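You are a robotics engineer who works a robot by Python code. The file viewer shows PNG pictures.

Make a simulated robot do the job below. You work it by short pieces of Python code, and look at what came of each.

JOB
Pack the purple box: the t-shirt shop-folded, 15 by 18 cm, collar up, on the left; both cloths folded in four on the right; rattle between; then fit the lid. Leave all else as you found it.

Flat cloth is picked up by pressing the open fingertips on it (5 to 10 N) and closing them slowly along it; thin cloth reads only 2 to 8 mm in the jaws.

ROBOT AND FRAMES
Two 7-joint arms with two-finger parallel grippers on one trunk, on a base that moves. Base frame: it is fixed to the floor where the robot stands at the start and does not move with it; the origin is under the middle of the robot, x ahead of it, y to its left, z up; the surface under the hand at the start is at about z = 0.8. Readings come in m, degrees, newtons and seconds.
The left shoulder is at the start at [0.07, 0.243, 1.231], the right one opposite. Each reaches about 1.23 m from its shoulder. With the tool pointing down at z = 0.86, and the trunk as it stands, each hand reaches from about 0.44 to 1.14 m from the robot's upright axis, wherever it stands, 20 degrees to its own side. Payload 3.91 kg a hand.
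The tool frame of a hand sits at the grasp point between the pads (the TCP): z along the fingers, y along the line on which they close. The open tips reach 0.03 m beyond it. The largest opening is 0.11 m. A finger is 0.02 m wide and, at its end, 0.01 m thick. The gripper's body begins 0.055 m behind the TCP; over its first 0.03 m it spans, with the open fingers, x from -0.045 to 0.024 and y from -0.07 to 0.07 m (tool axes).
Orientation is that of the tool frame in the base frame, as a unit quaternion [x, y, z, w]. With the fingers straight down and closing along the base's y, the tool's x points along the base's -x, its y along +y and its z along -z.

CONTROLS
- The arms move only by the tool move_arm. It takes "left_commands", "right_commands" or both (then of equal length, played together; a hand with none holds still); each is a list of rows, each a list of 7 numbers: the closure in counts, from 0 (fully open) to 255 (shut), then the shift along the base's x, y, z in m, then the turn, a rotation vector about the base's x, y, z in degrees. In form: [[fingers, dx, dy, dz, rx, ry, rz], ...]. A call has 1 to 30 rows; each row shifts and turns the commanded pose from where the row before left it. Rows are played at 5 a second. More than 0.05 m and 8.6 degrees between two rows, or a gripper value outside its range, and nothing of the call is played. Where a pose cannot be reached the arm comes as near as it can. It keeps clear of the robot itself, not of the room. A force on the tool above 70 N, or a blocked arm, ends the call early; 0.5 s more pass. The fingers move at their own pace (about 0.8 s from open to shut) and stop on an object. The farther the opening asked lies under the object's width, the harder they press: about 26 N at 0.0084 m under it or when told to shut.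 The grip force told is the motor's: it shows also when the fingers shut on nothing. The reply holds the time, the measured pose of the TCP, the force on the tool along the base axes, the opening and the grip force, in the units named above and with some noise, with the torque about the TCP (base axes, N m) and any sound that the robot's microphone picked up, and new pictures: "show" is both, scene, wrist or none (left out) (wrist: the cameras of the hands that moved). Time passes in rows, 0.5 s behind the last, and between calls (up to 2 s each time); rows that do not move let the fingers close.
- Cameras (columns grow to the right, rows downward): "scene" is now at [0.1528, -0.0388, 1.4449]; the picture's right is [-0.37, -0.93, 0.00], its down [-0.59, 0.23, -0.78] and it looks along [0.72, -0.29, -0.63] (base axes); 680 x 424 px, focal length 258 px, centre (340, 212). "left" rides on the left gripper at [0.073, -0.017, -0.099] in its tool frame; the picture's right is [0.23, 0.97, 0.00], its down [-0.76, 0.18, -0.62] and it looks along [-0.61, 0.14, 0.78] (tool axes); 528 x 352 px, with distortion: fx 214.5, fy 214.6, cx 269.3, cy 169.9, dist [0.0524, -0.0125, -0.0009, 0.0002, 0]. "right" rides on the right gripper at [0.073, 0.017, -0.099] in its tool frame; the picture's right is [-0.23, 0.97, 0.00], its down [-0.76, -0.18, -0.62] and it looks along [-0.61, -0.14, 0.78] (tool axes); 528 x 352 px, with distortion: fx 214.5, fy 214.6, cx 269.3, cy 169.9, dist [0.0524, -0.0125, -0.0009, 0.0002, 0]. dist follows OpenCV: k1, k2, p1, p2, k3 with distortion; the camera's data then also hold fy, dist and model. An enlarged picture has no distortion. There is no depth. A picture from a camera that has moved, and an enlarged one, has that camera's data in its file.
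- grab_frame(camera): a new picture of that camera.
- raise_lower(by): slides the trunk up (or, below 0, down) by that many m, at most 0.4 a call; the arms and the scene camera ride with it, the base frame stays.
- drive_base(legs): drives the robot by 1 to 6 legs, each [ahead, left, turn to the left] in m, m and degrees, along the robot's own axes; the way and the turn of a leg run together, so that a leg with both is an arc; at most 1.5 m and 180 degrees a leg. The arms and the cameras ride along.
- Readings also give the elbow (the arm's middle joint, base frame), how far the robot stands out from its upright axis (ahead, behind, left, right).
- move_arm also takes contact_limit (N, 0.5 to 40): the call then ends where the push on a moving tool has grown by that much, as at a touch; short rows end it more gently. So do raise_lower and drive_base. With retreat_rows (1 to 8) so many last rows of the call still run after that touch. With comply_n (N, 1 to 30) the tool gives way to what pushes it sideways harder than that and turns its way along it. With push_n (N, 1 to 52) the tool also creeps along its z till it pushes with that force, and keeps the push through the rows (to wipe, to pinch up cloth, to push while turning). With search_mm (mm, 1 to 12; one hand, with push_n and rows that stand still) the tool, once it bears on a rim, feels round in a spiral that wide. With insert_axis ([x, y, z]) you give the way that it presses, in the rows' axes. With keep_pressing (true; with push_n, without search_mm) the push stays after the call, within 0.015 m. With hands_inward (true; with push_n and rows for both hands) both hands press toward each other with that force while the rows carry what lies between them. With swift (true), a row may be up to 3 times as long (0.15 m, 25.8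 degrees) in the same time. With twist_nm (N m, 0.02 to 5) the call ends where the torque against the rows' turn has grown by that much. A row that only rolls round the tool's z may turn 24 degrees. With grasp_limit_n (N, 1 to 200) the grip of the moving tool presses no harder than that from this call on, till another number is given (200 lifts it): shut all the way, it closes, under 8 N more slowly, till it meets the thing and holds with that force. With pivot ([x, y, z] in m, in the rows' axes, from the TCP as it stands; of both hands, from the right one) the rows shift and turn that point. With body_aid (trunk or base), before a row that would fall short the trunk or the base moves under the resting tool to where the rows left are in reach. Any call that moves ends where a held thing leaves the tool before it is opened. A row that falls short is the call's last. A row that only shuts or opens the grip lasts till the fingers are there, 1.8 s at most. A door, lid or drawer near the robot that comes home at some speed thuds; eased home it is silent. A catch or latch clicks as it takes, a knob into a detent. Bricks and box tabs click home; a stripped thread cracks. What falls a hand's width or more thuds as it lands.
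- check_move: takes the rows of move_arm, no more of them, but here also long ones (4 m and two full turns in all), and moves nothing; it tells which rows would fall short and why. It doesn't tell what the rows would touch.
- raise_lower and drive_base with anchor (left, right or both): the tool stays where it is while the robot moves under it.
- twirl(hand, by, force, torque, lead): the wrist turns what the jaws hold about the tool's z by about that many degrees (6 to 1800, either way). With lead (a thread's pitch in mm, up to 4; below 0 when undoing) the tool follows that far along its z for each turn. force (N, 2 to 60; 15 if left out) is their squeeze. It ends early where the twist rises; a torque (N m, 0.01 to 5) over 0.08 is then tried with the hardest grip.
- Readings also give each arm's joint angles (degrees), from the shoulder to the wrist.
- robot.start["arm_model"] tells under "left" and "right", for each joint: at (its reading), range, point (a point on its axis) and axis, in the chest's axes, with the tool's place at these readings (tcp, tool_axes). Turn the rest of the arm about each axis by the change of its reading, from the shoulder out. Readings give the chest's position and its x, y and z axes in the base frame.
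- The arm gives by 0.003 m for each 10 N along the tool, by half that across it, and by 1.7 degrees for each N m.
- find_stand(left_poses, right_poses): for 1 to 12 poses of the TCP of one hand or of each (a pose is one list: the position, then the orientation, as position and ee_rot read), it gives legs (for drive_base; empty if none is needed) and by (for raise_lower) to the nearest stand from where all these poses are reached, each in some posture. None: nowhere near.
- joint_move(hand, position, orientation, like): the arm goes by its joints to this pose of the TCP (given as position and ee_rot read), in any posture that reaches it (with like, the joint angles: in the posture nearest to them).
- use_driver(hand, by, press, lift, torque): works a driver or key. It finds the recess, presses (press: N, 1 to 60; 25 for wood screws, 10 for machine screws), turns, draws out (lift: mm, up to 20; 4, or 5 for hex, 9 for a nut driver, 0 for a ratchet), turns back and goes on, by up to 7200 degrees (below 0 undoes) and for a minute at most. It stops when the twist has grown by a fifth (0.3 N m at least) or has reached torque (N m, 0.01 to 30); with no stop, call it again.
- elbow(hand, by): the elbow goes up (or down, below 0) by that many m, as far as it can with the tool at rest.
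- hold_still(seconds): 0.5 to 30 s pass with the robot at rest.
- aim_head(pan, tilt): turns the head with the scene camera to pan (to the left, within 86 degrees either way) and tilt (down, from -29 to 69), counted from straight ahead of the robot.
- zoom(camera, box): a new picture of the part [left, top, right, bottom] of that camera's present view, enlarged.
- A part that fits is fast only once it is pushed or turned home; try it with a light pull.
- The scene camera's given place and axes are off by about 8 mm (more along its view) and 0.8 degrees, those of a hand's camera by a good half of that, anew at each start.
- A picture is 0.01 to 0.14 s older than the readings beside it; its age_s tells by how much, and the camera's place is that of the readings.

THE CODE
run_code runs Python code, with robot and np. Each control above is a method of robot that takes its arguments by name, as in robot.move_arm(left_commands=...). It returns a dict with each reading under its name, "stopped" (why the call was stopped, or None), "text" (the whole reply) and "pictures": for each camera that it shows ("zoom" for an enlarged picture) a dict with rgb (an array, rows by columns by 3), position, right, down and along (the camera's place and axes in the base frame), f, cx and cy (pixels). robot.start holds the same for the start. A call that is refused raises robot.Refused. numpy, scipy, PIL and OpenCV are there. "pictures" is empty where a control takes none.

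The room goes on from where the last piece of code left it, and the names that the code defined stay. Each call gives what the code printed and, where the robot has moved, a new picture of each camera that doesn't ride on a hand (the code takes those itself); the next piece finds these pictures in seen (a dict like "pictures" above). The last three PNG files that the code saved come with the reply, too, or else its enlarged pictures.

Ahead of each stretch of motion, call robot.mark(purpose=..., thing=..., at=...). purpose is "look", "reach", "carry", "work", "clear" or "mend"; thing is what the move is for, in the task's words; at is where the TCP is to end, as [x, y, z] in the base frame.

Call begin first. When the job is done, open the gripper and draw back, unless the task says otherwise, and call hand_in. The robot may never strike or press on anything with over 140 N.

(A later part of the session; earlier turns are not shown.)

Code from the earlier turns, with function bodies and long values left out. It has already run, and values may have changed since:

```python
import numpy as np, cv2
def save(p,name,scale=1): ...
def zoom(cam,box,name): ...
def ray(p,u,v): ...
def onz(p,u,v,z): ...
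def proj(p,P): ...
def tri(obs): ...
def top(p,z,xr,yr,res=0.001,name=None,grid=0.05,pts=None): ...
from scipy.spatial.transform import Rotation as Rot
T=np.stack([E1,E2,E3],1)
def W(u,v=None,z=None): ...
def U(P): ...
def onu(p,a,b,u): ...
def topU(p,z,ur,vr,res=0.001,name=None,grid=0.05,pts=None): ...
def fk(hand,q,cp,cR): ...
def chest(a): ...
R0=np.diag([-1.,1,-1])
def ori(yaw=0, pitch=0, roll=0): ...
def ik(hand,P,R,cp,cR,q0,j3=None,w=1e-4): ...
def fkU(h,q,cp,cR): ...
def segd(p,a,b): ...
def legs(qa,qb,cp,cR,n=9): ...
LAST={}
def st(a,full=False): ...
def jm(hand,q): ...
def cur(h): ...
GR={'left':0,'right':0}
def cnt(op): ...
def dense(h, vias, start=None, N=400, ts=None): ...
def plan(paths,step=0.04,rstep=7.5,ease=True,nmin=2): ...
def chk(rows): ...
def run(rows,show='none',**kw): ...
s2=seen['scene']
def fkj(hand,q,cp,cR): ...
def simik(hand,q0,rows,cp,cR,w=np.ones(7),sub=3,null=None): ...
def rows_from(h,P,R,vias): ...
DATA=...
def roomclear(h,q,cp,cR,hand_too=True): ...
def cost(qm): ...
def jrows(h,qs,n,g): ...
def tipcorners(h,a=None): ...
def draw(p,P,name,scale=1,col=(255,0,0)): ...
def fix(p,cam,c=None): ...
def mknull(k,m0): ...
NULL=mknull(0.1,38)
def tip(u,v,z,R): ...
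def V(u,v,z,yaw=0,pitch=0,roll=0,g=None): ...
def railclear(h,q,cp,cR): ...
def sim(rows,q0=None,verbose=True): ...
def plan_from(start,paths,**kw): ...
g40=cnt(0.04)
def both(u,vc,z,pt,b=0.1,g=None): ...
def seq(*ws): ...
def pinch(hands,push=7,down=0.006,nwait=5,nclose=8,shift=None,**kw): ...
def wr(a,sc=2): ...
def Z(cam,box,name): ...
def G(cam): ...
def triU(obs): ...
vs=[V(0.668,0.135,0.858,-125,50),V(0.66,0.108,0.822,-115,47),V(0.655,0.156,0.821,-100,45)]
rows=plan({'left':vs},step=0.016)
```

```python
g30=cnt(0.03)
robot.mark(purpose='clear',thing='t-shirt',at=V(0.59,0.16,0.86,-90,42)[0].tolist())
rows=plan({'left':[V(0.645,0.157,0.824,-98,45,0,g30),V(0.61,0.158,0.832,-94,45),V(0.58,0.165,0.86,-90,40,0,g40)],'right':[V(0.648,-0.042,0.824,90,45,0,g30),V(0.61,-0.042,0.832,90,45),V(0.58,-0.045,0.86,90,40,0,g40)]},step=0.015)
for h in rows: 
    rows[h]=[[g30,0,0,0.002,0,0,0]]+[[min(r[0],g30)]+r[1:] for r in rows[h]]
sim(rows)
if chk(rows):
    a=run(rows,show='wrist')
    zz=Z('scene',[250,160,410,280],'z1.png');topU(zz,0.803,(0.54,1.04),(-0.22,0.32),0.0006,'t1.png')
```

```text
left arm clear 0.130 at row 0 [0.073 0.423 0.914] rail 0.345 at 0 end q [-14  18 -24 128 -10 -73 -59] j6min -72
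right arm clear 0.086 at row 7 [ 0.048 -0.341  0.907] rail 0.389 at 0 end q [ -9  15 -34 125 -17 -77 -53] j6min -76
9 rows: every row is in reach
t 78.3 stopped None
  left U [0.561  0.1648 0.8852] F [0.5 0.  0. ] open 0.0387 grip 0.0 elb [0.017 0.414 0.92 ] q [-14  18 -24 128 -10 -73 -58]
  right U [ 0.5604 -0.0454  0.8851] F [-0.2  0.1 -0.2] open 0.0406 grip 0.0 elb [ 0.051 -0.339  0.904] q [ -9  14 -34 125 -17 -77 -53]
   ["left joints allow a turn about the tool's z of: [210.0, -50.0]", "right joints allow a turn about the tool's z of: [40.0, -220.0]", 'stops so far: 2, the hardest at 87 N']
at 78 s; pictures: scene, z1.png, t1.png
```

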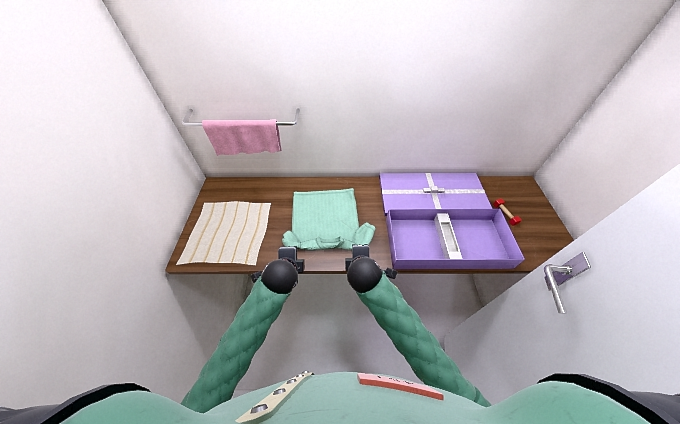

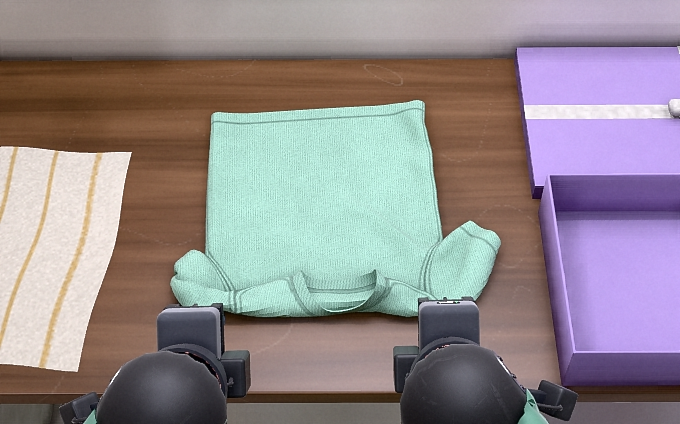

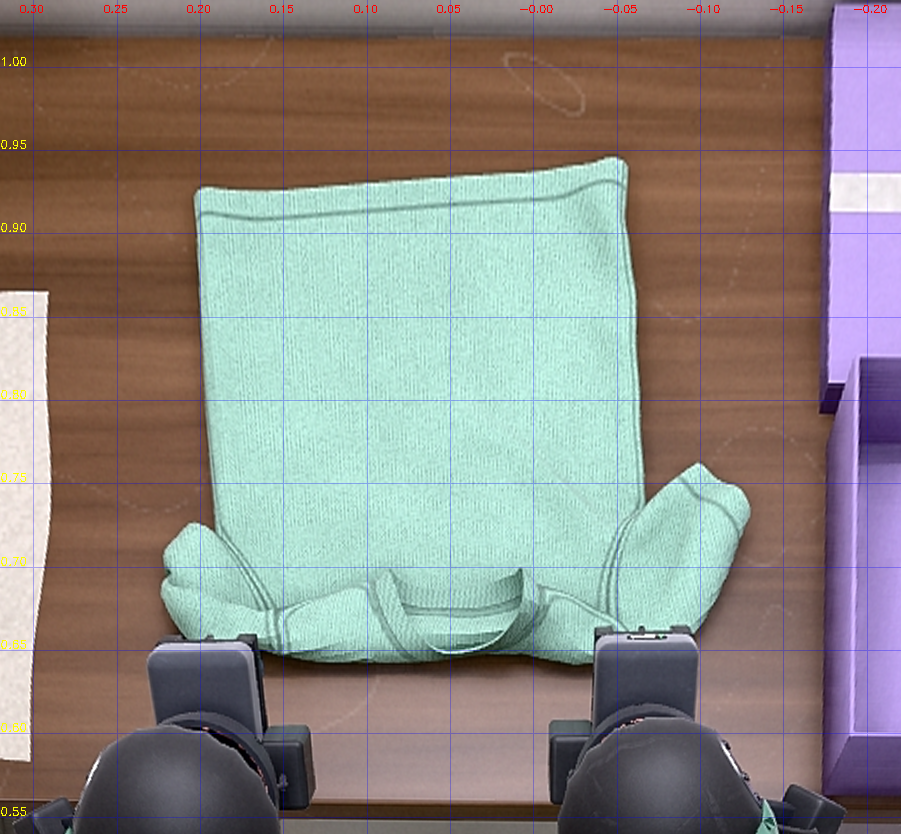

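```python
l4=G('left');r4=G('right');save(l4,'l.png',2);save(r4,'r.png',2)
zz=Z('scene',[275,210,385,265],'z1.png');save(zz,'z1.png',2)
```

```text
at 78 s; pictures: l.png, r.png, z1.png
```

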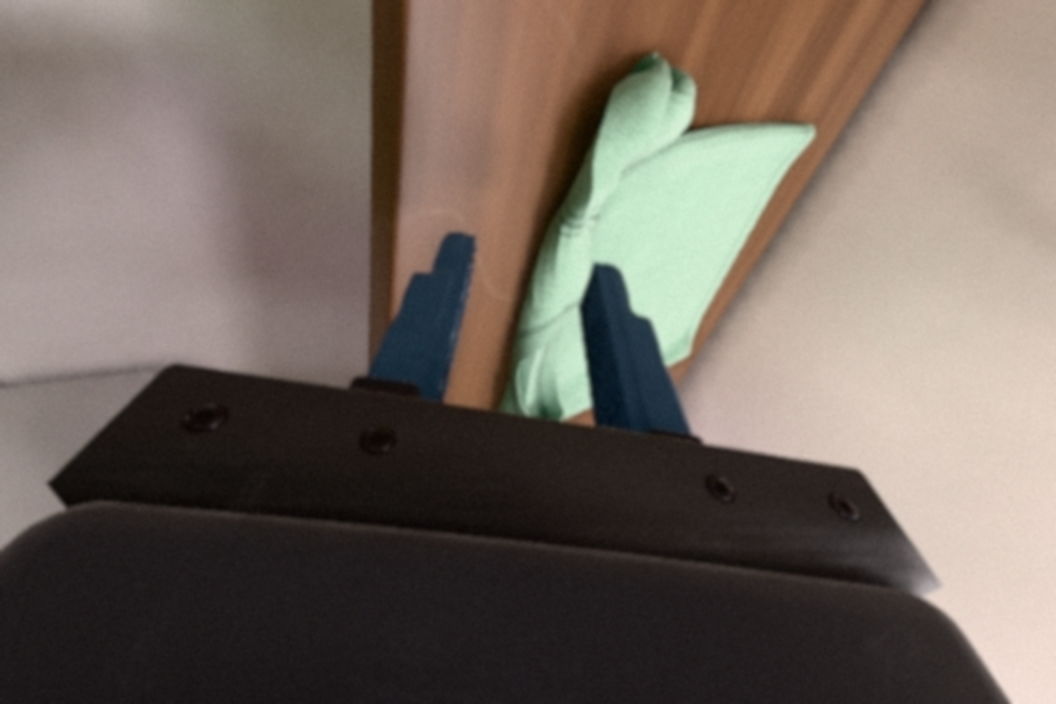

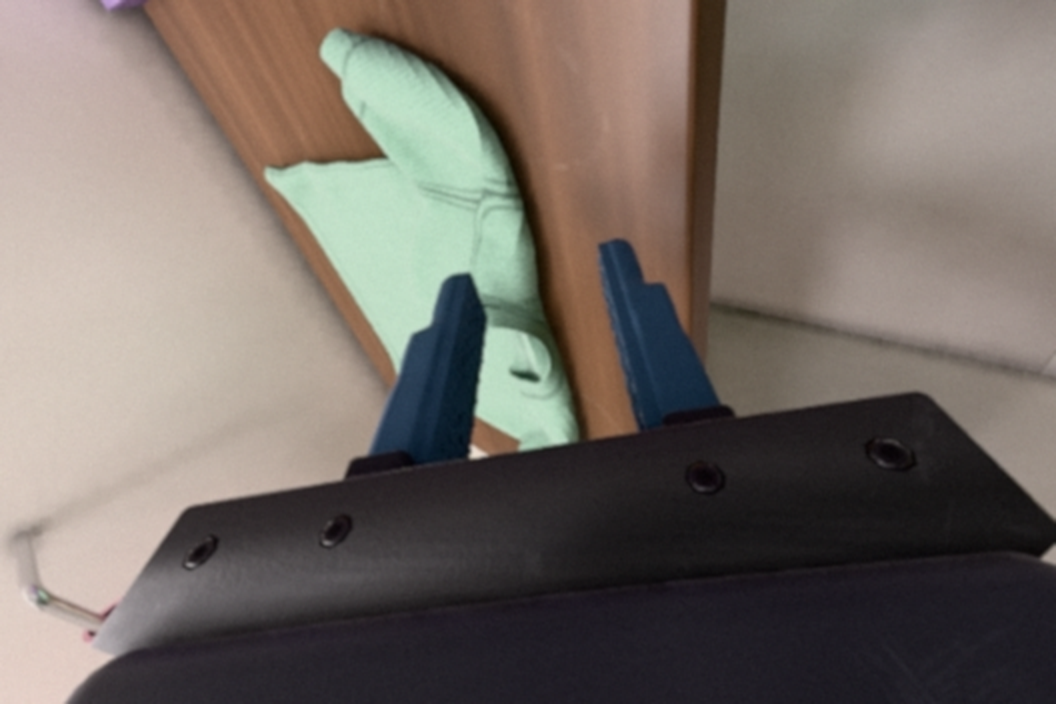

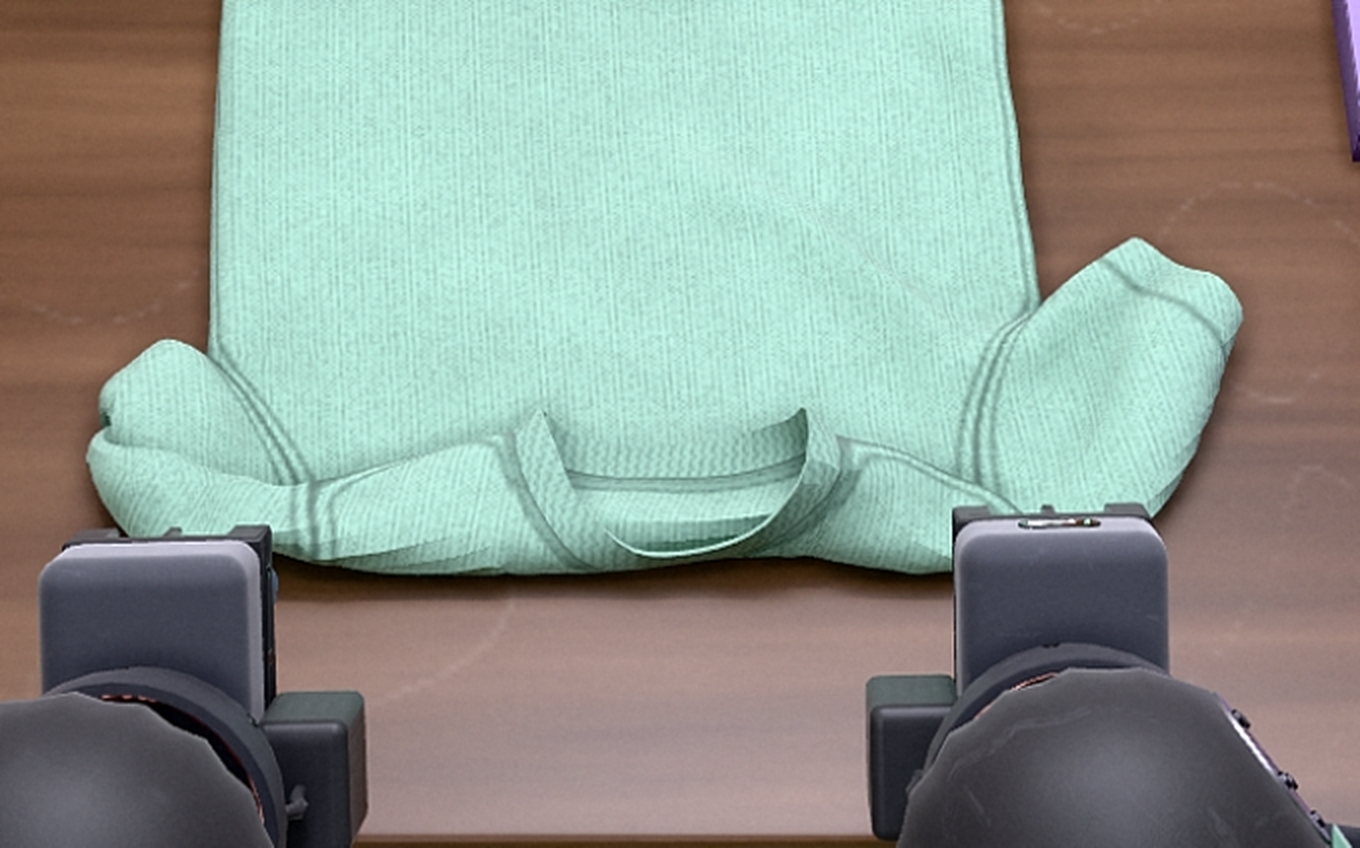

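```python
P={'left':[V(0.74,0.13,0.87,-90,20,-15),V(0.85,0.075,0.83,-90,3,-25),V(0.855,0.07,0.806,-90,0,-25)],
   'right':[V(0.65,0.0,0.875,50,22,0,cnt(0.08)),V(0.715,0.05,0.845,8,3,0,0),V(0.718,0.055,0.807,3,0,0,0)]}
rows=plan(P);q=sim(rows)
Ps={'right':[V(0.565,0.048,0.806,3,0)]}
sim(plan_from({'right':P['right'][-1]},Ps,step=0.015),q)
chk(rows)
```

```text
left arm clear 0.137 at row 14 [0.371 0.317 0.963] rail 0.078 at 12 end q [ 26   7 -20  77  39 -90 -69] j6min -91
right arm clear 0.109 at row 0 [ 0.052 -0.318  0.901] rail 0.196 at 13 end q [  10  -19  -11   91  -17 -105    7] j6min -106
right arm clear 0.152 at row 6 [ 0.153 -0.087  0.91 ] rail 0.203 at 0 end q [  -3   -9  -24  109  -10 -110   17] j6min -109
15 rows: every row is in reach
at 78 s; pictures: scene
```

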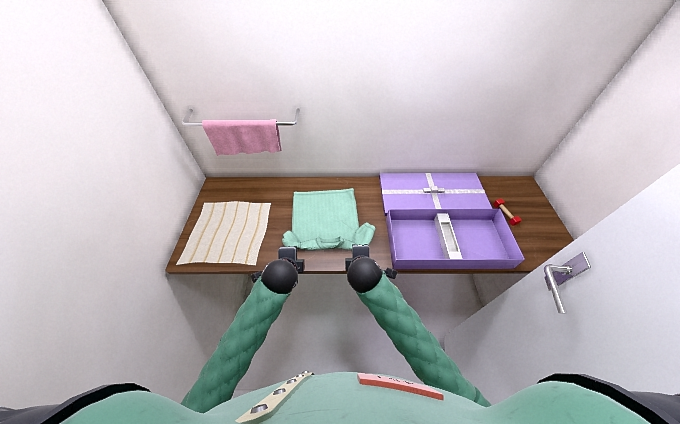

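```python
robot.mark(purpose='mend',thing='t-shirt collar',at=P['right'][-1][0].tolist())
a=run(rows,show='wrist');wr(a)
Z('scene',[250,160,410,280],'z1.png');
```

```text
t 84.4 stopped None
  left U [0.8543 0.0825 0.8338] F [0.8 0.  1.3] open 0.0387 grip 0.1 elb [0.364 0.286 0.953] q [ 24   4 -16  79  34 -93 -72]
  right U [0.7185 0.055  0.8375] F [0.1 0.1 0. ] open 0.1097 grip 0.1 elb [ 0.409 -0.345  0.998] q [ 33  16 -58  92  35 -97  53]
   ["left joints allow a turn about the tool's z of: [110.0, -80.0]", "right joints allow a turn about the tool's z of: [140.0, -250.0]", 'stops so far: 2, the hardest at 87 N']
at 84 s; pictures: scene, l.png, r.png, z1.png
```

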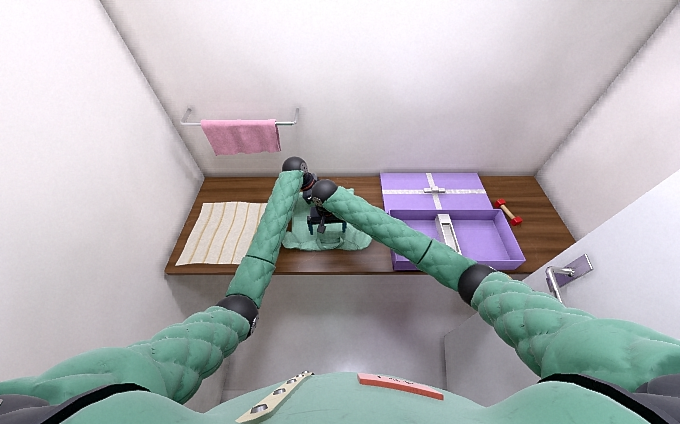

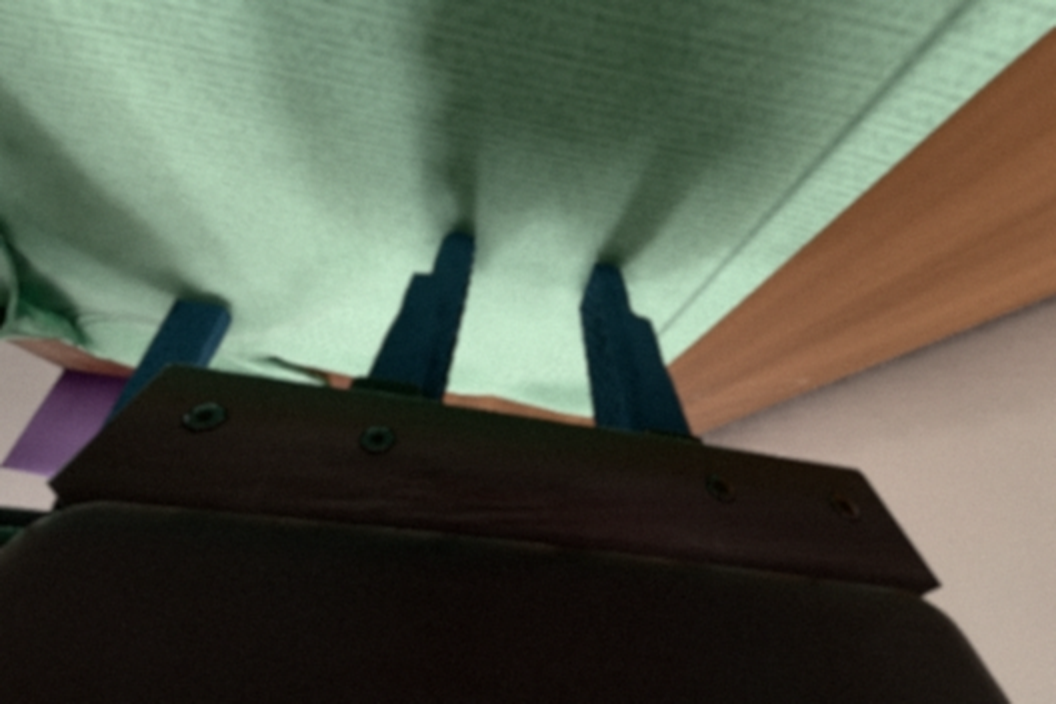

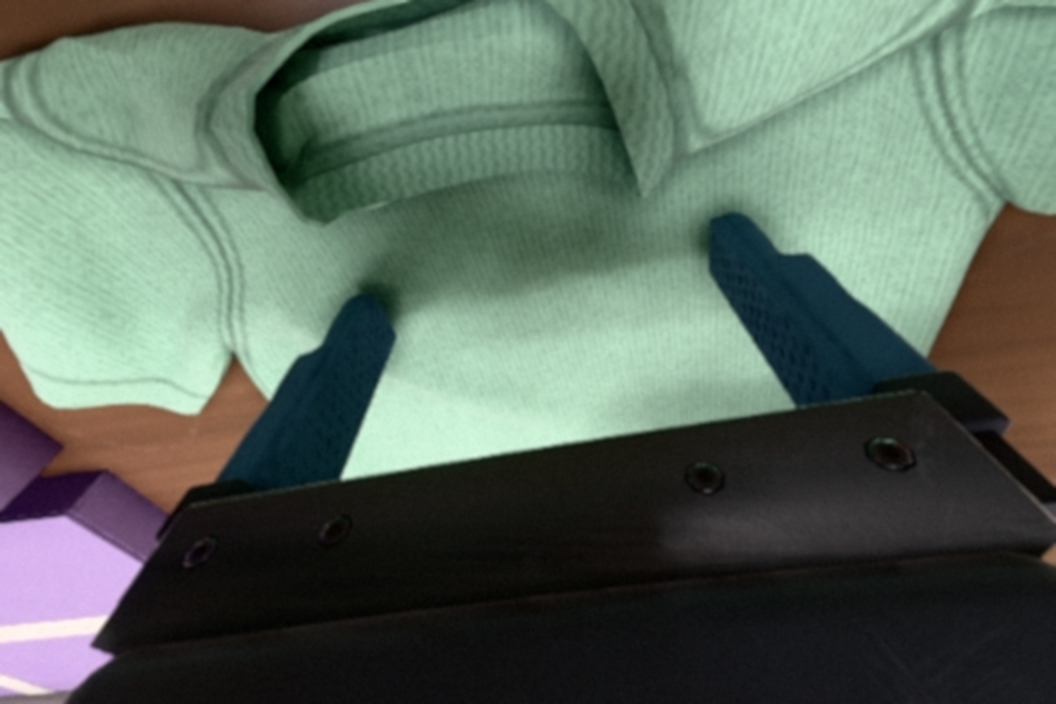

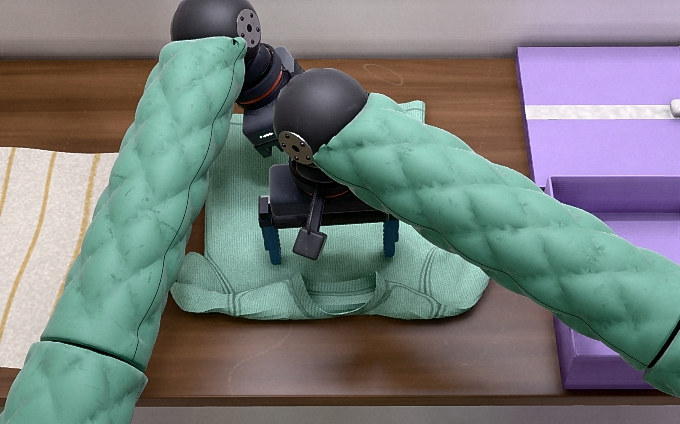

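```python
rows=plan({'right':[V(0.565,0.048,0.806,3,0)]},step=0.014)
n=len(rows['right']);rows['left']=[[GR['left'],0,0,-0.0015,0,0,0]]+[[GR['left'],0,0,0,0,0,0]]*(n-1)
sim({'right':rows['right']})
robot.mark(purpose='mend',thing='t-shirt collar',at=W(0.565,0.048,0.836).tolist())
cp,cR=chest(LAST)
def minclear(rows):
    cp,cR=chest(LAST)
    return min(roomclear(h,q,cp,cR,False) for h,r in rows.items() for q in simik(h,LAST[h+'_joint angles'],r,cp,cR,null=NULL))
if chk(rows) and minclear(rows)>0.03:
    a=run(rows,show='wrist');wr(a)
    Z('scene',[250,160,410,280],'z1.png');
```

```text
right arm clear 0.025 at row 12 [ 0.365 -0.411  0.996] rail 0.205 at 0 end q [ 29  24 -68 110  36 -98  67] j6min -97
13 rows: every row is in reach
at 84 s; pictures: scene
```

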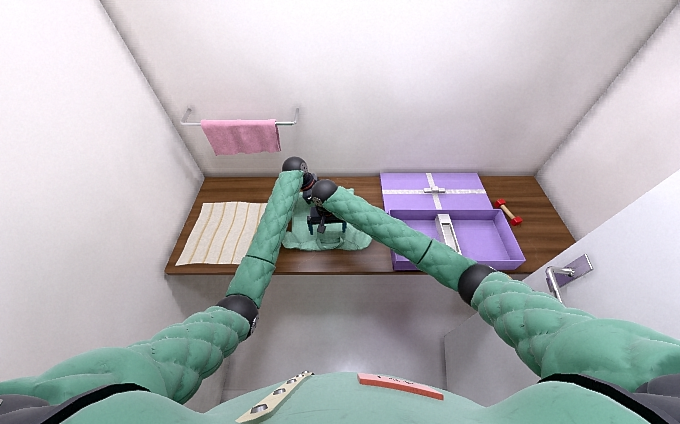

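```python
zh=Z('scene',[530,240,610,325],'z1.png')
for k,m0 in ((0,20),(0.1,15),(0.1,20),(0.1,38)):
    S=simik('right',LAST['right_joint angles'],rows['right'],cp,cR,null=mknull(k,m0));print(k,m0,min(roomclear('right',q,cp,cR,False) for q in S),fkU('right',S[-1],cp,cR)[2][3],[(int(simik(h,q0,rw,c1,c2,null=mknull(k,m0))[-1][2]),int(q1[2])) for h,q0,rw,q1,c1,c2 in DATA[1:]])
```

```text
0 20 0.046575771148127845 [ 0.3274 -0.3899  0.9676] [(-76, -88), (140, 126), (-19, -19), (-67, -66), (-58, -58)]
0.1 15 0.04570721766573463 [ 0.3284 -0.3905  0.9683] [(-81, -88), (138, 126), (-19, -19), (-67, -66), (-58, -58)]
0.1 20 0.03635403760417727 [ 0.3402 -0.3976  0.9768] [(-83, -88), (137, 126), (-19, -19), (-67, -66), (-58, -58)]
0.1 38 0.02455285542178932 [ 0.3654 -0.4108  0.9963] [(-88, -88), (135, 126), (-19, -19), (-71, -66), (-59, -58)]
at 84 s; pictures: z1.png
```

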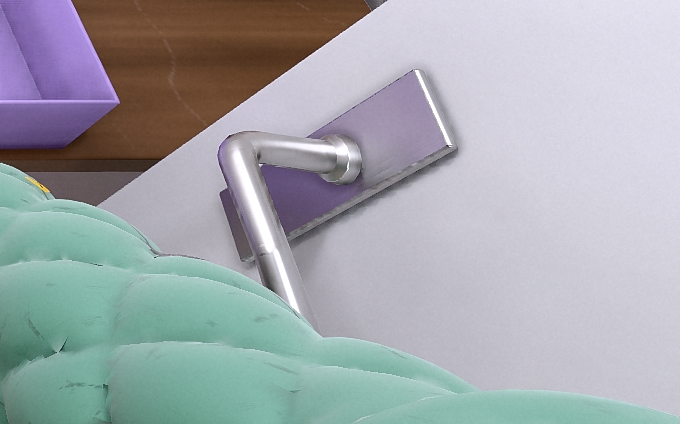

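```python
n=np.array([0.229,0.973,0]);c=n@np.array([0.52,-0.602,0])+0.008
o,d=ray(zh,345,160);o=U(o);d=U(d);B=o+d*(c-o@n)/(d@n);print('spindle',B)
HA=U(onz(zh,238,150,B[2]));HB=U(onz(fix(s2,'scene'),566,318,B[2]));print(HA,HB)
NULL=mknull(0.12,20)
print(minclear(rows))
if minclear(rows)>0.02:
    qb=LAST['right_joint angles']
    a=run(rows,show='wrist');wr(a);DATA.append(('right',qb,rows['right'],LAST['right_joint angles'],cp,cR))
    Z('scene',[250,160,410,280],'z1.png');
```

```text
spindle [ 0.4559 -0.5787  1.0125]
[ 0.462  -0.5265  1.0125] [ 0.3524 -0.4982  1.0125]
0.03346865044685143
t 88.1 stopped None
  left U [0.8545 0.0824 0.8334] F [-1.   0.3  6.3] open 0.0387 grip 0.0 elb [0.366 0.287 0.953] q [ 24   4 -16  78  34 -93 -72]
  right U [0.5647 0.0489 0.836 ] F [ 0.2  0.1 -0.2] open 0.1097 grip 0.0 elb [ 0.326 -0.39   0.964] q [  23   21  -61  110   30 -101   61]
   ["left joints allow a turn about the tool's z of: [110.0, -80.0]", "right joints allow a turn about the tool's z of: [150.0, -280.0]", 'stops so far: 2, the hardest at 87 N']
at 88 s; pictures: scene, l.png, r.png, z1.png
```

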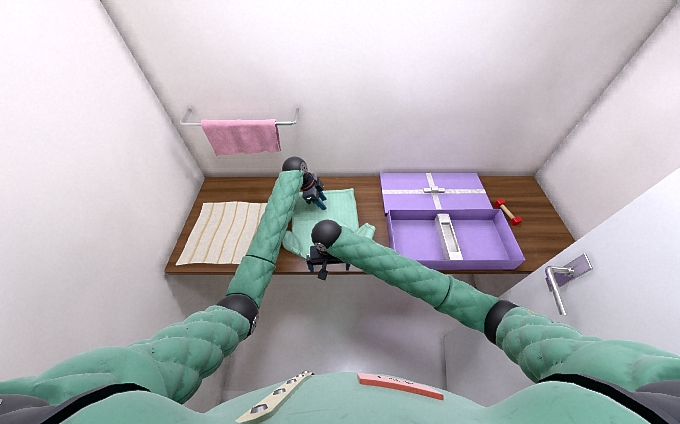

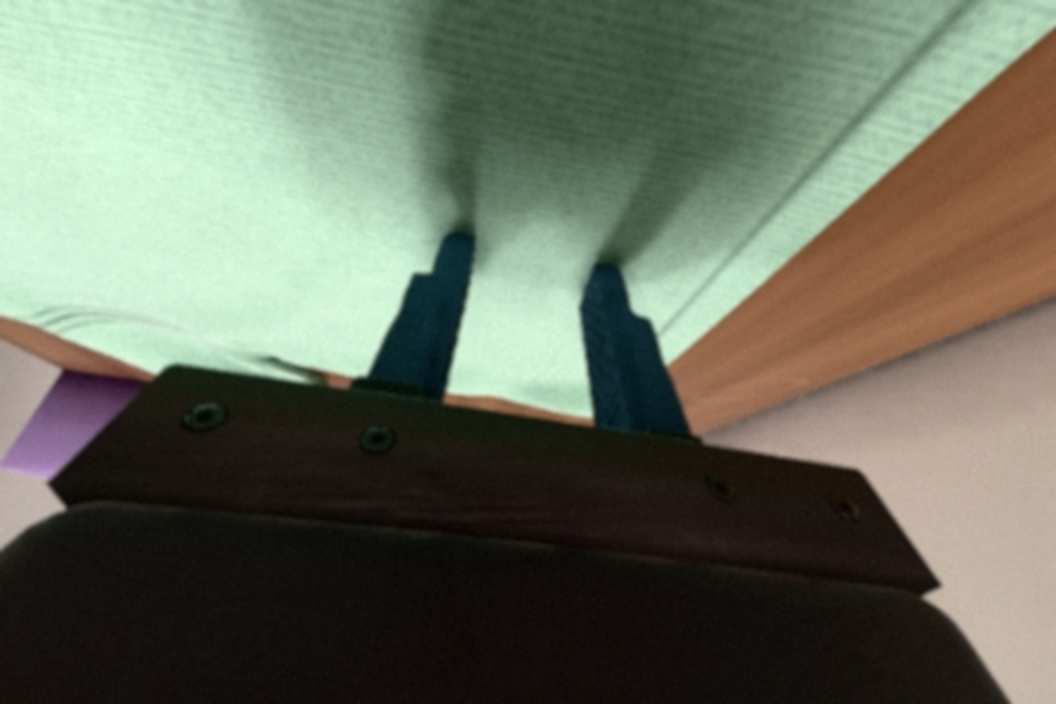

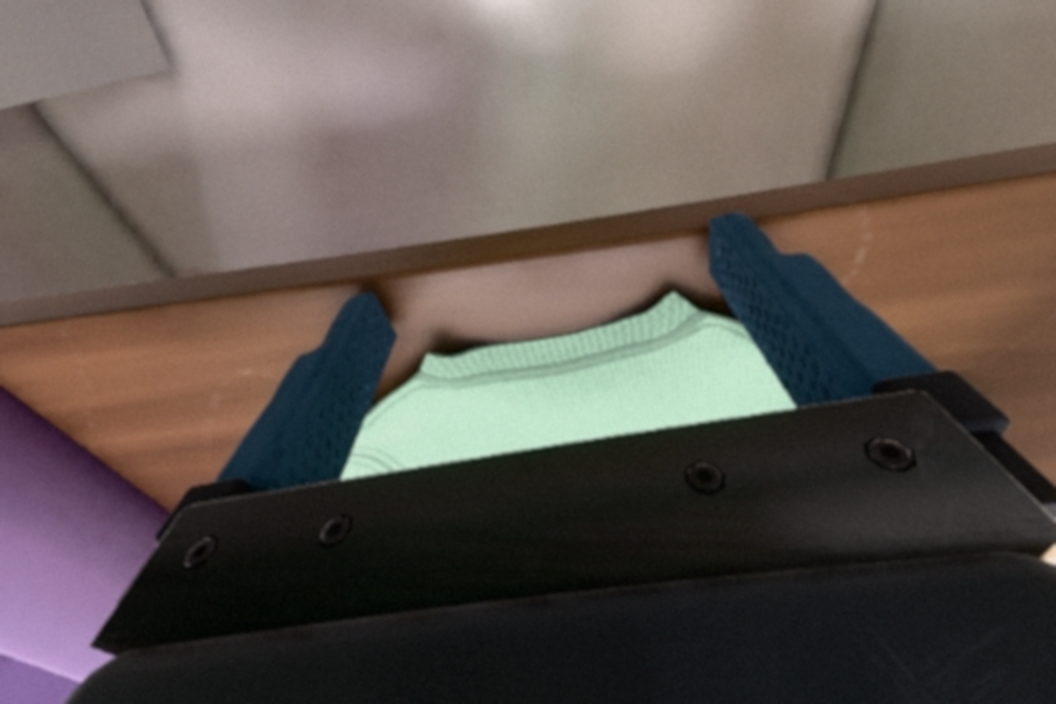

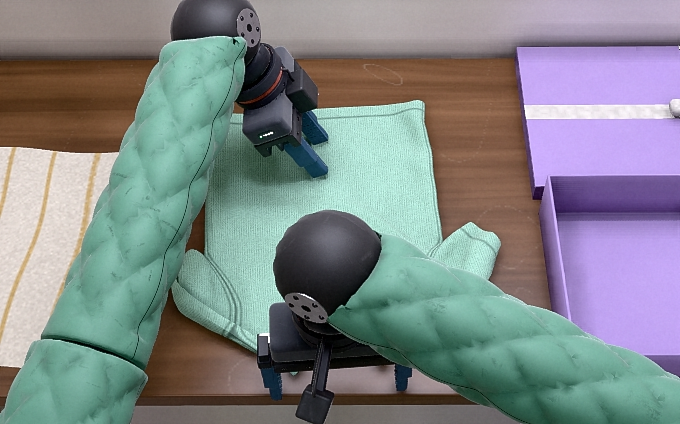

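```python
NULL=mknull(0.1,14)
zz=Z('scene',[265,175,385,280],'z1.png');topU(zz,0.804,(0.54,1.0),(-0.18,0.28),0.0005,'t1.png')
r5=G('right');print(U(onz(r5,428/2,353/2,0.806)),U(onz(r5,674/2,291/2,0.806)),U(onz(r5,100/2,316/2,0.799)),U(onz(r5,1000/2,183/2,0.799)))
Z('scene',[272,220,322,265],'z2.png');
```

```text
[0.5885 0.0003 0.806 ] [0.5767 0.094  0.806 ] [ 0.5552 -0.1147  0.799 ] [0.5607 0.1905 0.799 ]
at 88 s; pictures: z1.png, t1.png, z2.png
```

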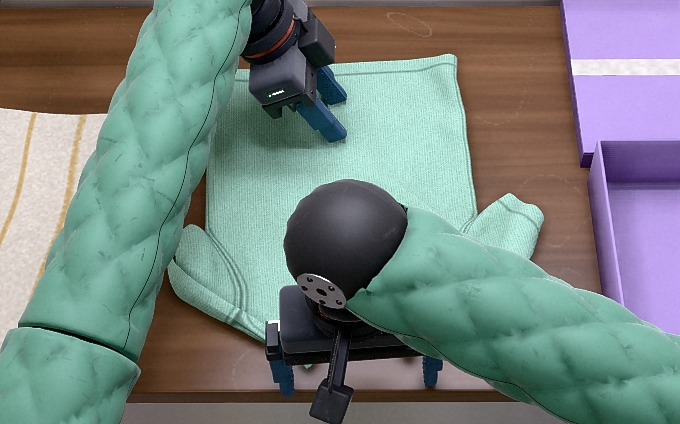

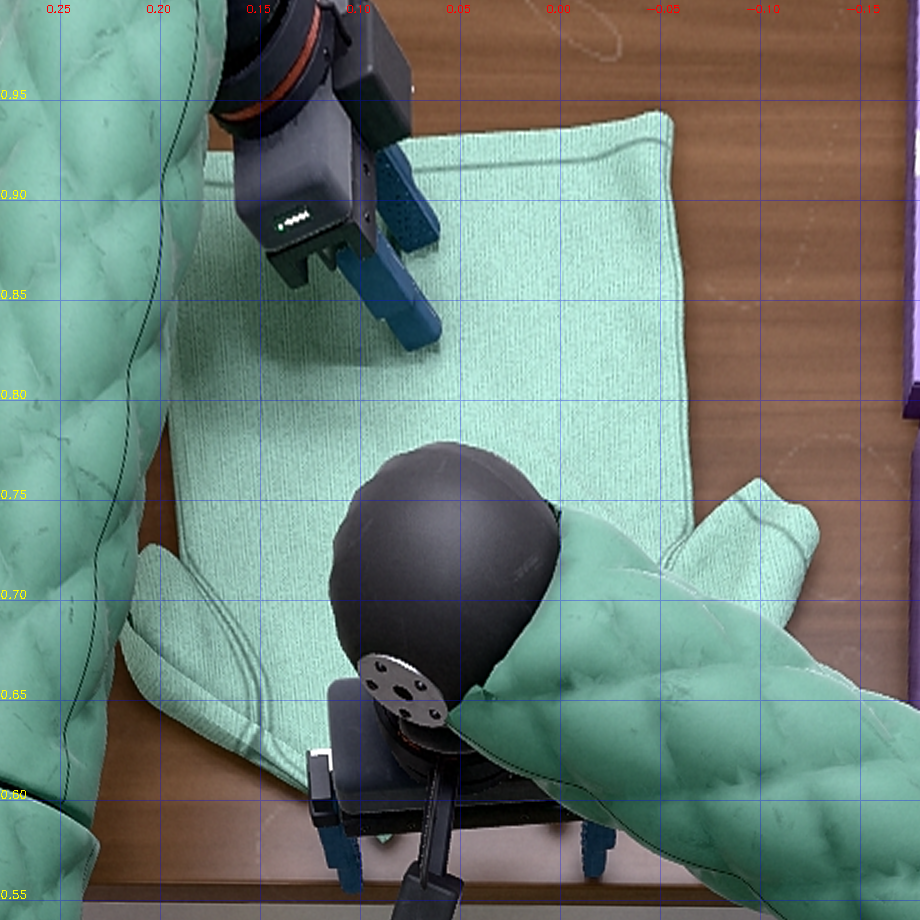

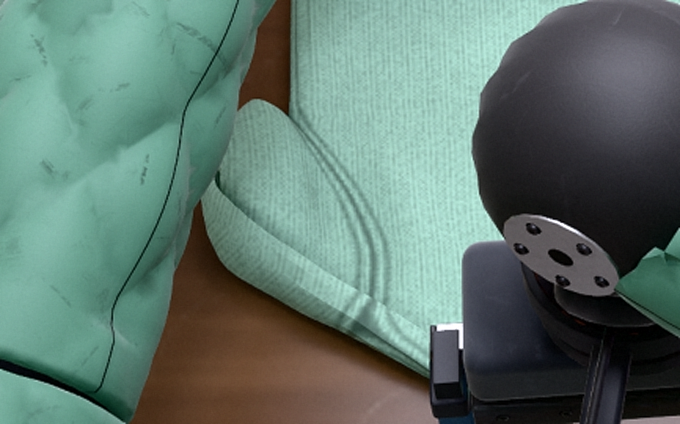

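```python
def ori(yaw=0,pitch=0,roll=0,hd=0):
    return T@Rot.from_euler('z',hd,degrees=True).as_matrix()@Rot.from_euler('x',roll,degrees=True).as_matrix()@Rot.from_euler('y',-pitch,degrees=True).as_matrix()@Rot.from_euler('z',yaw,degrees=True).as_matrix()@R0
def V(u,v,z,yaw=0,pitch=0,roll=0,g=None,hd=0):
    R=ori(yaw,pitch,roll,hd); return (tip(u,v,z,R),R,g)
def spheres(h,q,cp,cR):
    p,R,pts=fkU(h,q,cp,cR);p=p+np.array([0.011,0,-0.008]);w=p-0.195*R[:,2]
    cam=p+R@np.array([0.073,-0.017 if h=='left' else 0.017,-0.099])
    s=[(w,0.05),(p-0.14*R[:,2],0.04),(cam,0.022),(p+0.02*R[:,2],0.015),(p-0.02*R[:,2],0.02)]+[(p+R@np.array([0,y,z]),0.027) for y in(-0.04,0,0.04) for z in (-0.078,-0.105)]+[(p+R@np.array([-0.03,0,-0.1]),0.02)]
    s+=[(pts[3]+(w-pts[3])*t,0.052-0.012*t) for t in np.linspace(0,0.9,9)]
    return np.array([c for c,r in s]),np.array([r for c,r in s])
def armarm(qL,qR_):
    cp,cR=chest(LAST);a,ra=spheres('left',qL,cp,cR);b,rb=spheres('right',qR_,cp,cR)
    return (np.linalg.norm(a[:,None]-b[None],axis=2)-ra[:,None]-rb[None]).min()
def bodyz(h,q):
    cp,cR=chest(LAST);p,R,pts=fkU(h,q,cp,cR);p=p+np.array([0.011,0,-0.008])
    C=[p+R@np.array([x,y,z]) for x in(-0.024,0.024) for y in(-0.062,0.062) for z in(-0.055,-0.085)]+[p+R@np.array([0.073+x,(-0.017 if h=='left' else 0.017)+y,-0.099+z]) for x in(-.018,.018) for y in(-.015,.015) for z in(-.018,.018)]+[p+R@np.array([-0.045,y,-0.075]) for y in(-0.03,0.03)]
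    return np.array(C)
def sim(rows,q0=None,verbose=True):
    cp,cR=chest(LAST);out={h:np.array(q0[h] if q0 and h in q0 else LAST[h+'_joint angles']) for h in('left','right')}
    n=len(next(iter(rows.values())));SS={h:np.tile(out[h],(n,1)) for h in out};ok=9
    for h,r in rows.items():
        S=simik(h,out[h],r,cp,cR,null=NULL);SS[h]=S
        c=[roomclear(h,q,cp,cR,False) for q in S];i=int(np.argmin(c));rc=[railclear(h,q,cp,cR) for q in S]
        B=np.concatenate([bodyz(h,q) for q in S]);ont=B[B[:,0]>0.55]
        bz=(ont[:,2]-np.where((ont[:,1]<-0.17)&(ont[:,1]>-0.61),np.where(ont[:,0]<0.79,0.868,0.83),0.8)).min() if len(ont) else 9
        if verbose: print(h,'arm %.3f @%d'%(c[i],i),fkU(h,S[i],cp,cR)[2][3].round(2),'rail %.3f'%min(rc),'body over table/box %.3f'%bz,'umax %.3f vmax %.3f'%(B[:,0].max(),B[:,1].max()),'end q',np.round(S[-1]).astype(int),'j2min',int(S[:,1].min()),'j6min',int(S[:,5].min()))
        out[h]=S[-1];ok=min(ok,c[i])
    aa=[armarm(a,b) for a,b in zip(SS['left'],SS['right'])]
    if verbose: print('  arm-arm %.3f @%d of %d'%(min(aa),np.argmin(aa),n))
    out['clear']=ok;out['aa']=min(aa)
    return out
def swivel(h,q,j3):
    cp,cR=chest(LAST);p,R,_=fk(h,q,cp,cR);q=np.array(q,float)
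    for x in np.linspace(q[2],j3,4)[1:]: q,e=ik(h,p,R,cp,cR,q,x)
    return q
g28=cnt(0.028)
PA={'left':[V(0.875,0.13,0.835,-45,8,-12,g28),V(0.908,0.184,0.815,0,10,0,None,4)],'right':[V(0.61,0.10,0.85,0,12,0,cnt(0.07)),V(0.688,0.198,0.838,0,20,0,g40,4)]}
rowsA=plan(PA);q=sim(rowsA)
def foldpath(u,v0,v1,sgn,pitch,hd,z1=0.818,rollmax=48,n=5,lift=None,z0=0.803,yaw=0):
    out=[];r=abs(v1-v0)/2;lift=r+0.006 if lift is None else lift
    for t in np.linspace(0,1,n+1)[1:]:
        s=(1-np.cos(np.pi*t))/2;v=v0+(v1-v0)*s
        out.append(V(u-np.tan(np.radians(hd))*(v-v0),v,z0+lift*np.sin(np.pi*t)+(z1-z0)*s,yaw,pitch,sgn*rollmax*min(1,t*1.15),None,hd))
    return out
for j3 in (-20,-45,-60,-75):
    print('left j3',j3)
    qq={'left':swivel('left',q['left'],j3),'right':q['right']}
    PF={'left':foldpath(0.908,0.172,0.126,1,10,4),'right':foldpath(0.688,0.182,0.09,1,20,4,z1=0.825)}
    sim(plan_from({'left':V(0.908,0.172,0.803,0,10,0,None,4),'right':V(0.688,0.182,0.805,0,20,0,None,4)},PF,step=0.015),qq)
```

```text
left arm 0.136 @0 [0.36 0.29 0.95] rail 0.050 body over table/box 0.075 umax 0.940 vmax 0.248 end q [ 25  -6  -1  78  -7 -94   6] j2min -5 j6min -96
right arm 0.051 @0 [ 0.33 -0.39  0.97] rail 0.275 body over table/box 0.095 umax 0.700 vmax 0.261 end q [ 33   7 -67  95  15 -92  63] j2min 7 j6min -101
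  arm-arm -0.063 @14 of 15
left j3 -20
left arm 0.141 @0 [0.39 0.33 0.97] rail 0.039 body over table/box 0.038 umax 0.948 vmax 0.245 end q [  38    2  -44   60  -18 -109   28] j2min 2 j6min -109
right arm 0.044 @15 [ 0.29 -0.41  0.96] rail 0.252 body over table/box 0.058 umax 0.712 vmax 0.258 end q [ 18  24 -48 105  48 -50  50] j2min 7 j6min -91
  arm-arm -0.034 @4 of 18
left j3 -45
left arm 0.109 @0 [0.44 0.44 1.04] rail 0.039 body over table/box 0.038 umax 0.948 vmax 0.245 end q [  50   10  -70   61   11 -110   43] j2min 9 j6min -110
right arm 0.044 @15 [ 0.29 -0.41  0.96] rail 0.252 body over table/box 0.058 umax 0.712 vmax 0.258 end q [ 18  24 -48 105  48 -50  50] j2min 7 j6min -91
  arm-arm 0.023 @4 of 18
left j3 -60
left arm 0.068 @0 [0.47 0.48 1.1 ] rail 0.039 body over table/box 0.038 umax 0.948 vmax 0.245 end q [  56   11  -83   61   25 -108   50] j2min 11 j6min -108
right arm 0.044 @15 [ 0.29 -0.41  0.96] rail 0.252 body over table/box 0.058 umax 0.712 vmax 0.258 end q [ 18  24 -48 105  48 -50  50] j2min 7 j6min -91
  arm-arm 0.053 @6 of 18
left j3 -75
left arm 0.046 @0 [0.51 0.51 1.16] rail 0.039 body over table/box 0.038 umax 0.948 vmax 0.245 end q [  62   11  -95   61   37 -105   56] j2min 11 j6min -105
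right arm 0.044 @15 [ 0.29 -0.41  0.96] rail 0.252 body over table/box 0.058 umax 0.712 vmax 0.258 end q [ 18  24 -48 105  48 -50  50] j2min 7 j6min -91
  arm-arm 0.074 @0 of 18
at 88 s; pictures: none, as the robot has not moved
```

```python
qq=swivel('left',LAST['left_joint angles'],-68);cp,cR=chest(LAST);el=fkU('left',qq,cp,cR)[2][3];print(el,roomclear('left',qq,cp,cR,False))
q=sim(rowsA,{'left':qq})
robot.mark(purpose='reach',thing='t-shirt left side',at=PA['left'][-1][0].tolist())
if q['clear']>0.025 and q['aa']>0.02:
    a=st(robot.elbow(hand='left',by=float(el[2]-LAST['left_elbow'][2])))
    if not a['stopped']:
        rowsA=plan(PA);q=sim(rowsA)
        if q['clear']>0.025 and chk(rowsA):
            a=run(rowsA,show='wrist');wr(a);Z('scene',[250,160,410,280],'z1.png')
```

```text
[0.479  0.4926 1.1089] 0.06038119906718287
left arm 0.037 @5 [0.47 0.52 1.12] rail 0.050 body over table/box 0.075 umax 0.940 vmax 0.248 end q [ 45  28 -61  78  44 -79  46] j2min 28 j6min -79
right arm 0.051 @0 [ 0.33 -0.39  0.97] rail 0.275 body over table/box 0.095 umax 0.700 vmax 0.261 end q [ 33   7 -67  95  15 -92  63] j2min 7 j6min -101
  arm-arm 0.053 @14 of 15
t 90.2 stopped None
  left U [0.8554 0.0827 0.8334] F [ 0.2 -0.6  4.1] open 0.0387 grip 0.0 elb [0.48  0.49  1.107] q [ 47  29 -68  78  73 -64 -50]
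  right U [0.5648 0.0497 0.8358] F [ 0.1 -0.2 -0.2] open 0.1097 grip 0.1 elb [ 0.325 -0.391  0.964] q [  23   21  -61  110   30 -101   62]
   ['stops so far: 2, the hardest at 87 N']
left arm 0.037 @5 [0.47 0.52 1.12] rail 0.049 body over table/box 0.075 umax 0.941 vmax 0.248 end q [ 45  28 -60  78  44 -80  46] j2min 28 j6min -79
right arm 0.052 @0 [ 0.33 -0.39  0.97] rail 0.274 body over table/box 0.096 umax 0.700 vmax 0.262 end q [ 33   8 -67  96  15 -92  63] j2min 7 j6min -101
  arm-arm 0.053 @14 of 15
15 rows: every row is in reach
t 94.2 stopped None
  left U [0.902  0.1839 0.8421] F [-0.1  0.1 -0.2] open 0.0289 grip 0.0 elb [0.471 0.49  1.097] q [ 45  29 -61  79  44 -79  47]
  right U [0.6776 0.1964 0.8664] F [ 0.1 -0.2  0. ] open 0.0416 grip 0.1 elb [ 0.411 -0.266  0.985] q [ 33   8 -67  96  15 -92  63]
   ["left joints allow a turn about the tool's z of: [230.0, -110.0]", "right joints allow a turn about the tool's z of: [90.0, -290.0]", 'stops so far: 2, the hardest at 87 N']
at 94 s; pictures: scene, l.png, r.png, z1.png
```

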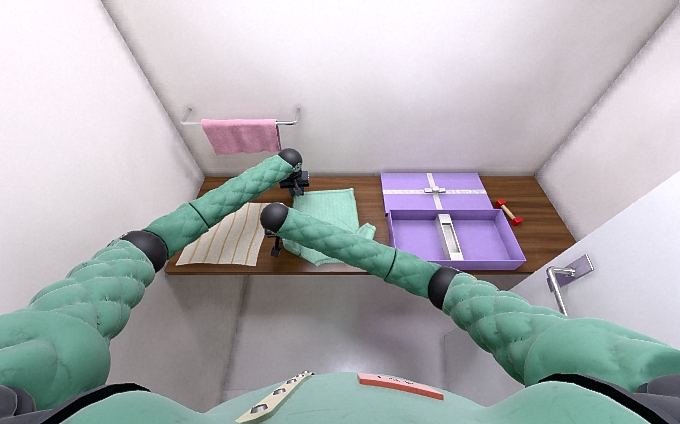

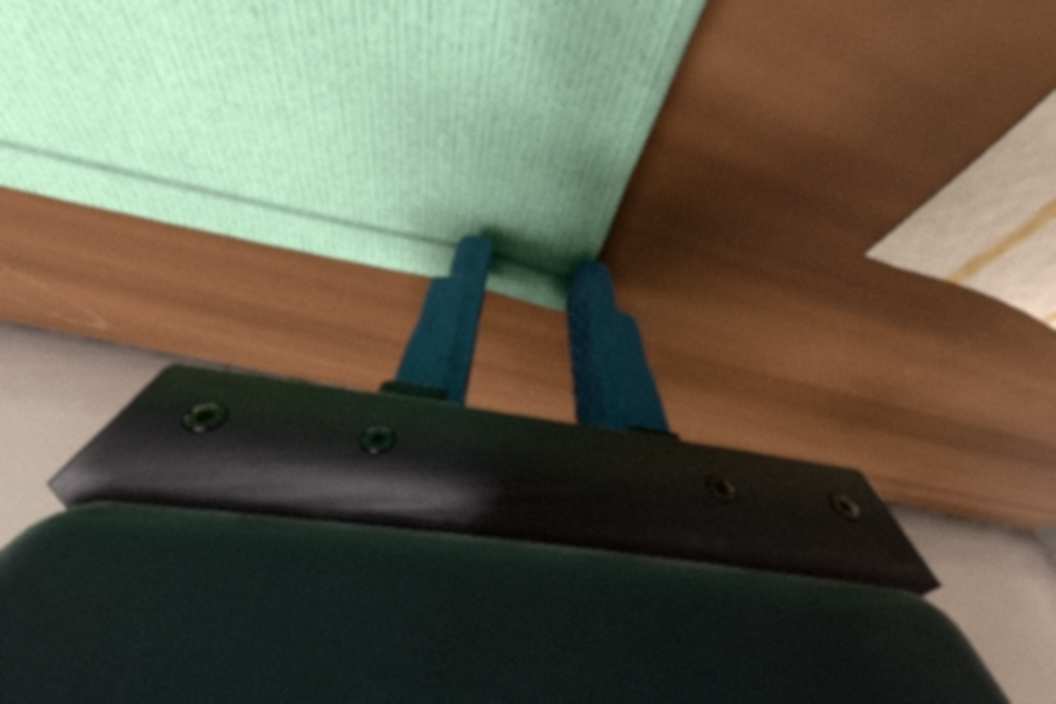

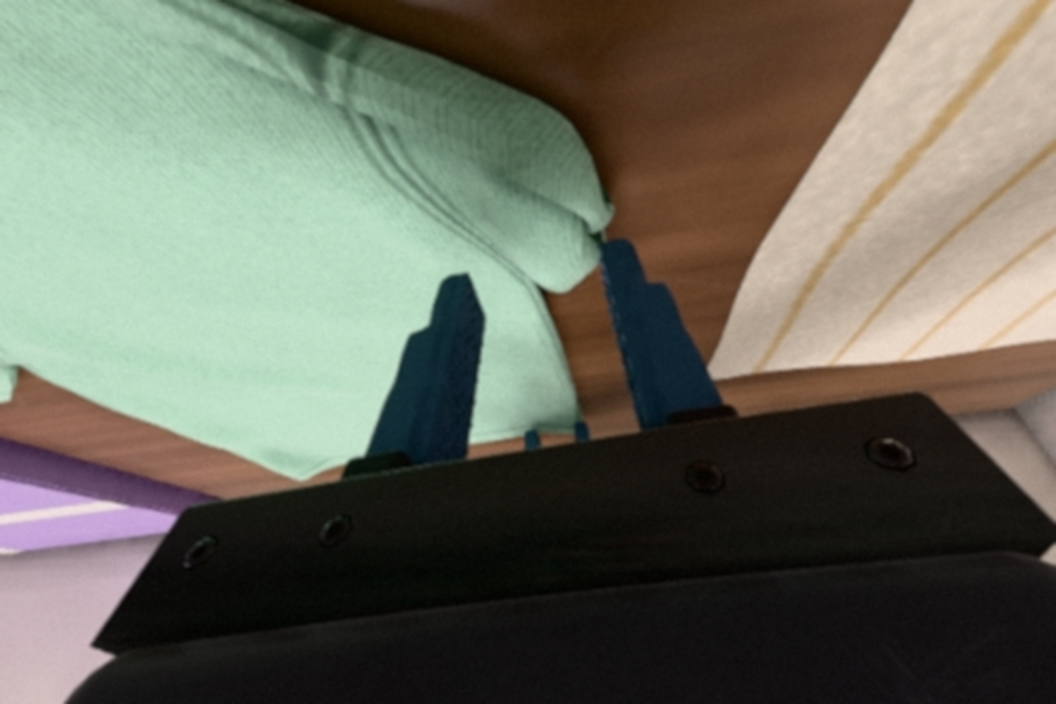

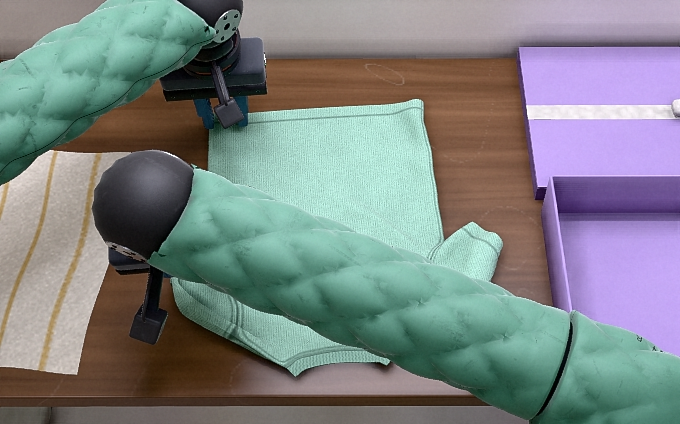

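```python
l5=G('left');r5=G('right')
print('lump far corner',triU([(zz,192,225),(r5,560/2,292/2)]),'notch',triU([(zz,170,262),(r5,598/2,236/2)]),'armpit',U(onz(r5,540/2,290/2,0.803)))
print('hem edge',U(onz(l5,600/2,255/2,0.802)),U(onz(l5,705/2,0,0.802)),U(onz(l5,565/2,310/2,0.803)),U(onz(l5,0,187/2,0.802)))
topU(r5,0.812,(0.58,0.78),(0.08,0.28),0.00025,'t1.png',0.02)
Z('right',[200,20,340,170],'z2.png');
```

```text
lump far corner (array([0.7184, 0.2011, 0.8181]), [0.0018, 0.0018]) notch (array([0.6666, 0.2136, 0.839 ]), [0.0039, 0.0039]) armpit [0.7355 0.1928 0.803 ]
hem edge [0.8978 0.2078 0.802 ] [0.8262 0.2023 0.802 ] [0.9264 0.2049 0.803 ] [0.9355 0.0184 0.802 ]
at 94 s; pictures: t1.png, z2.png
```

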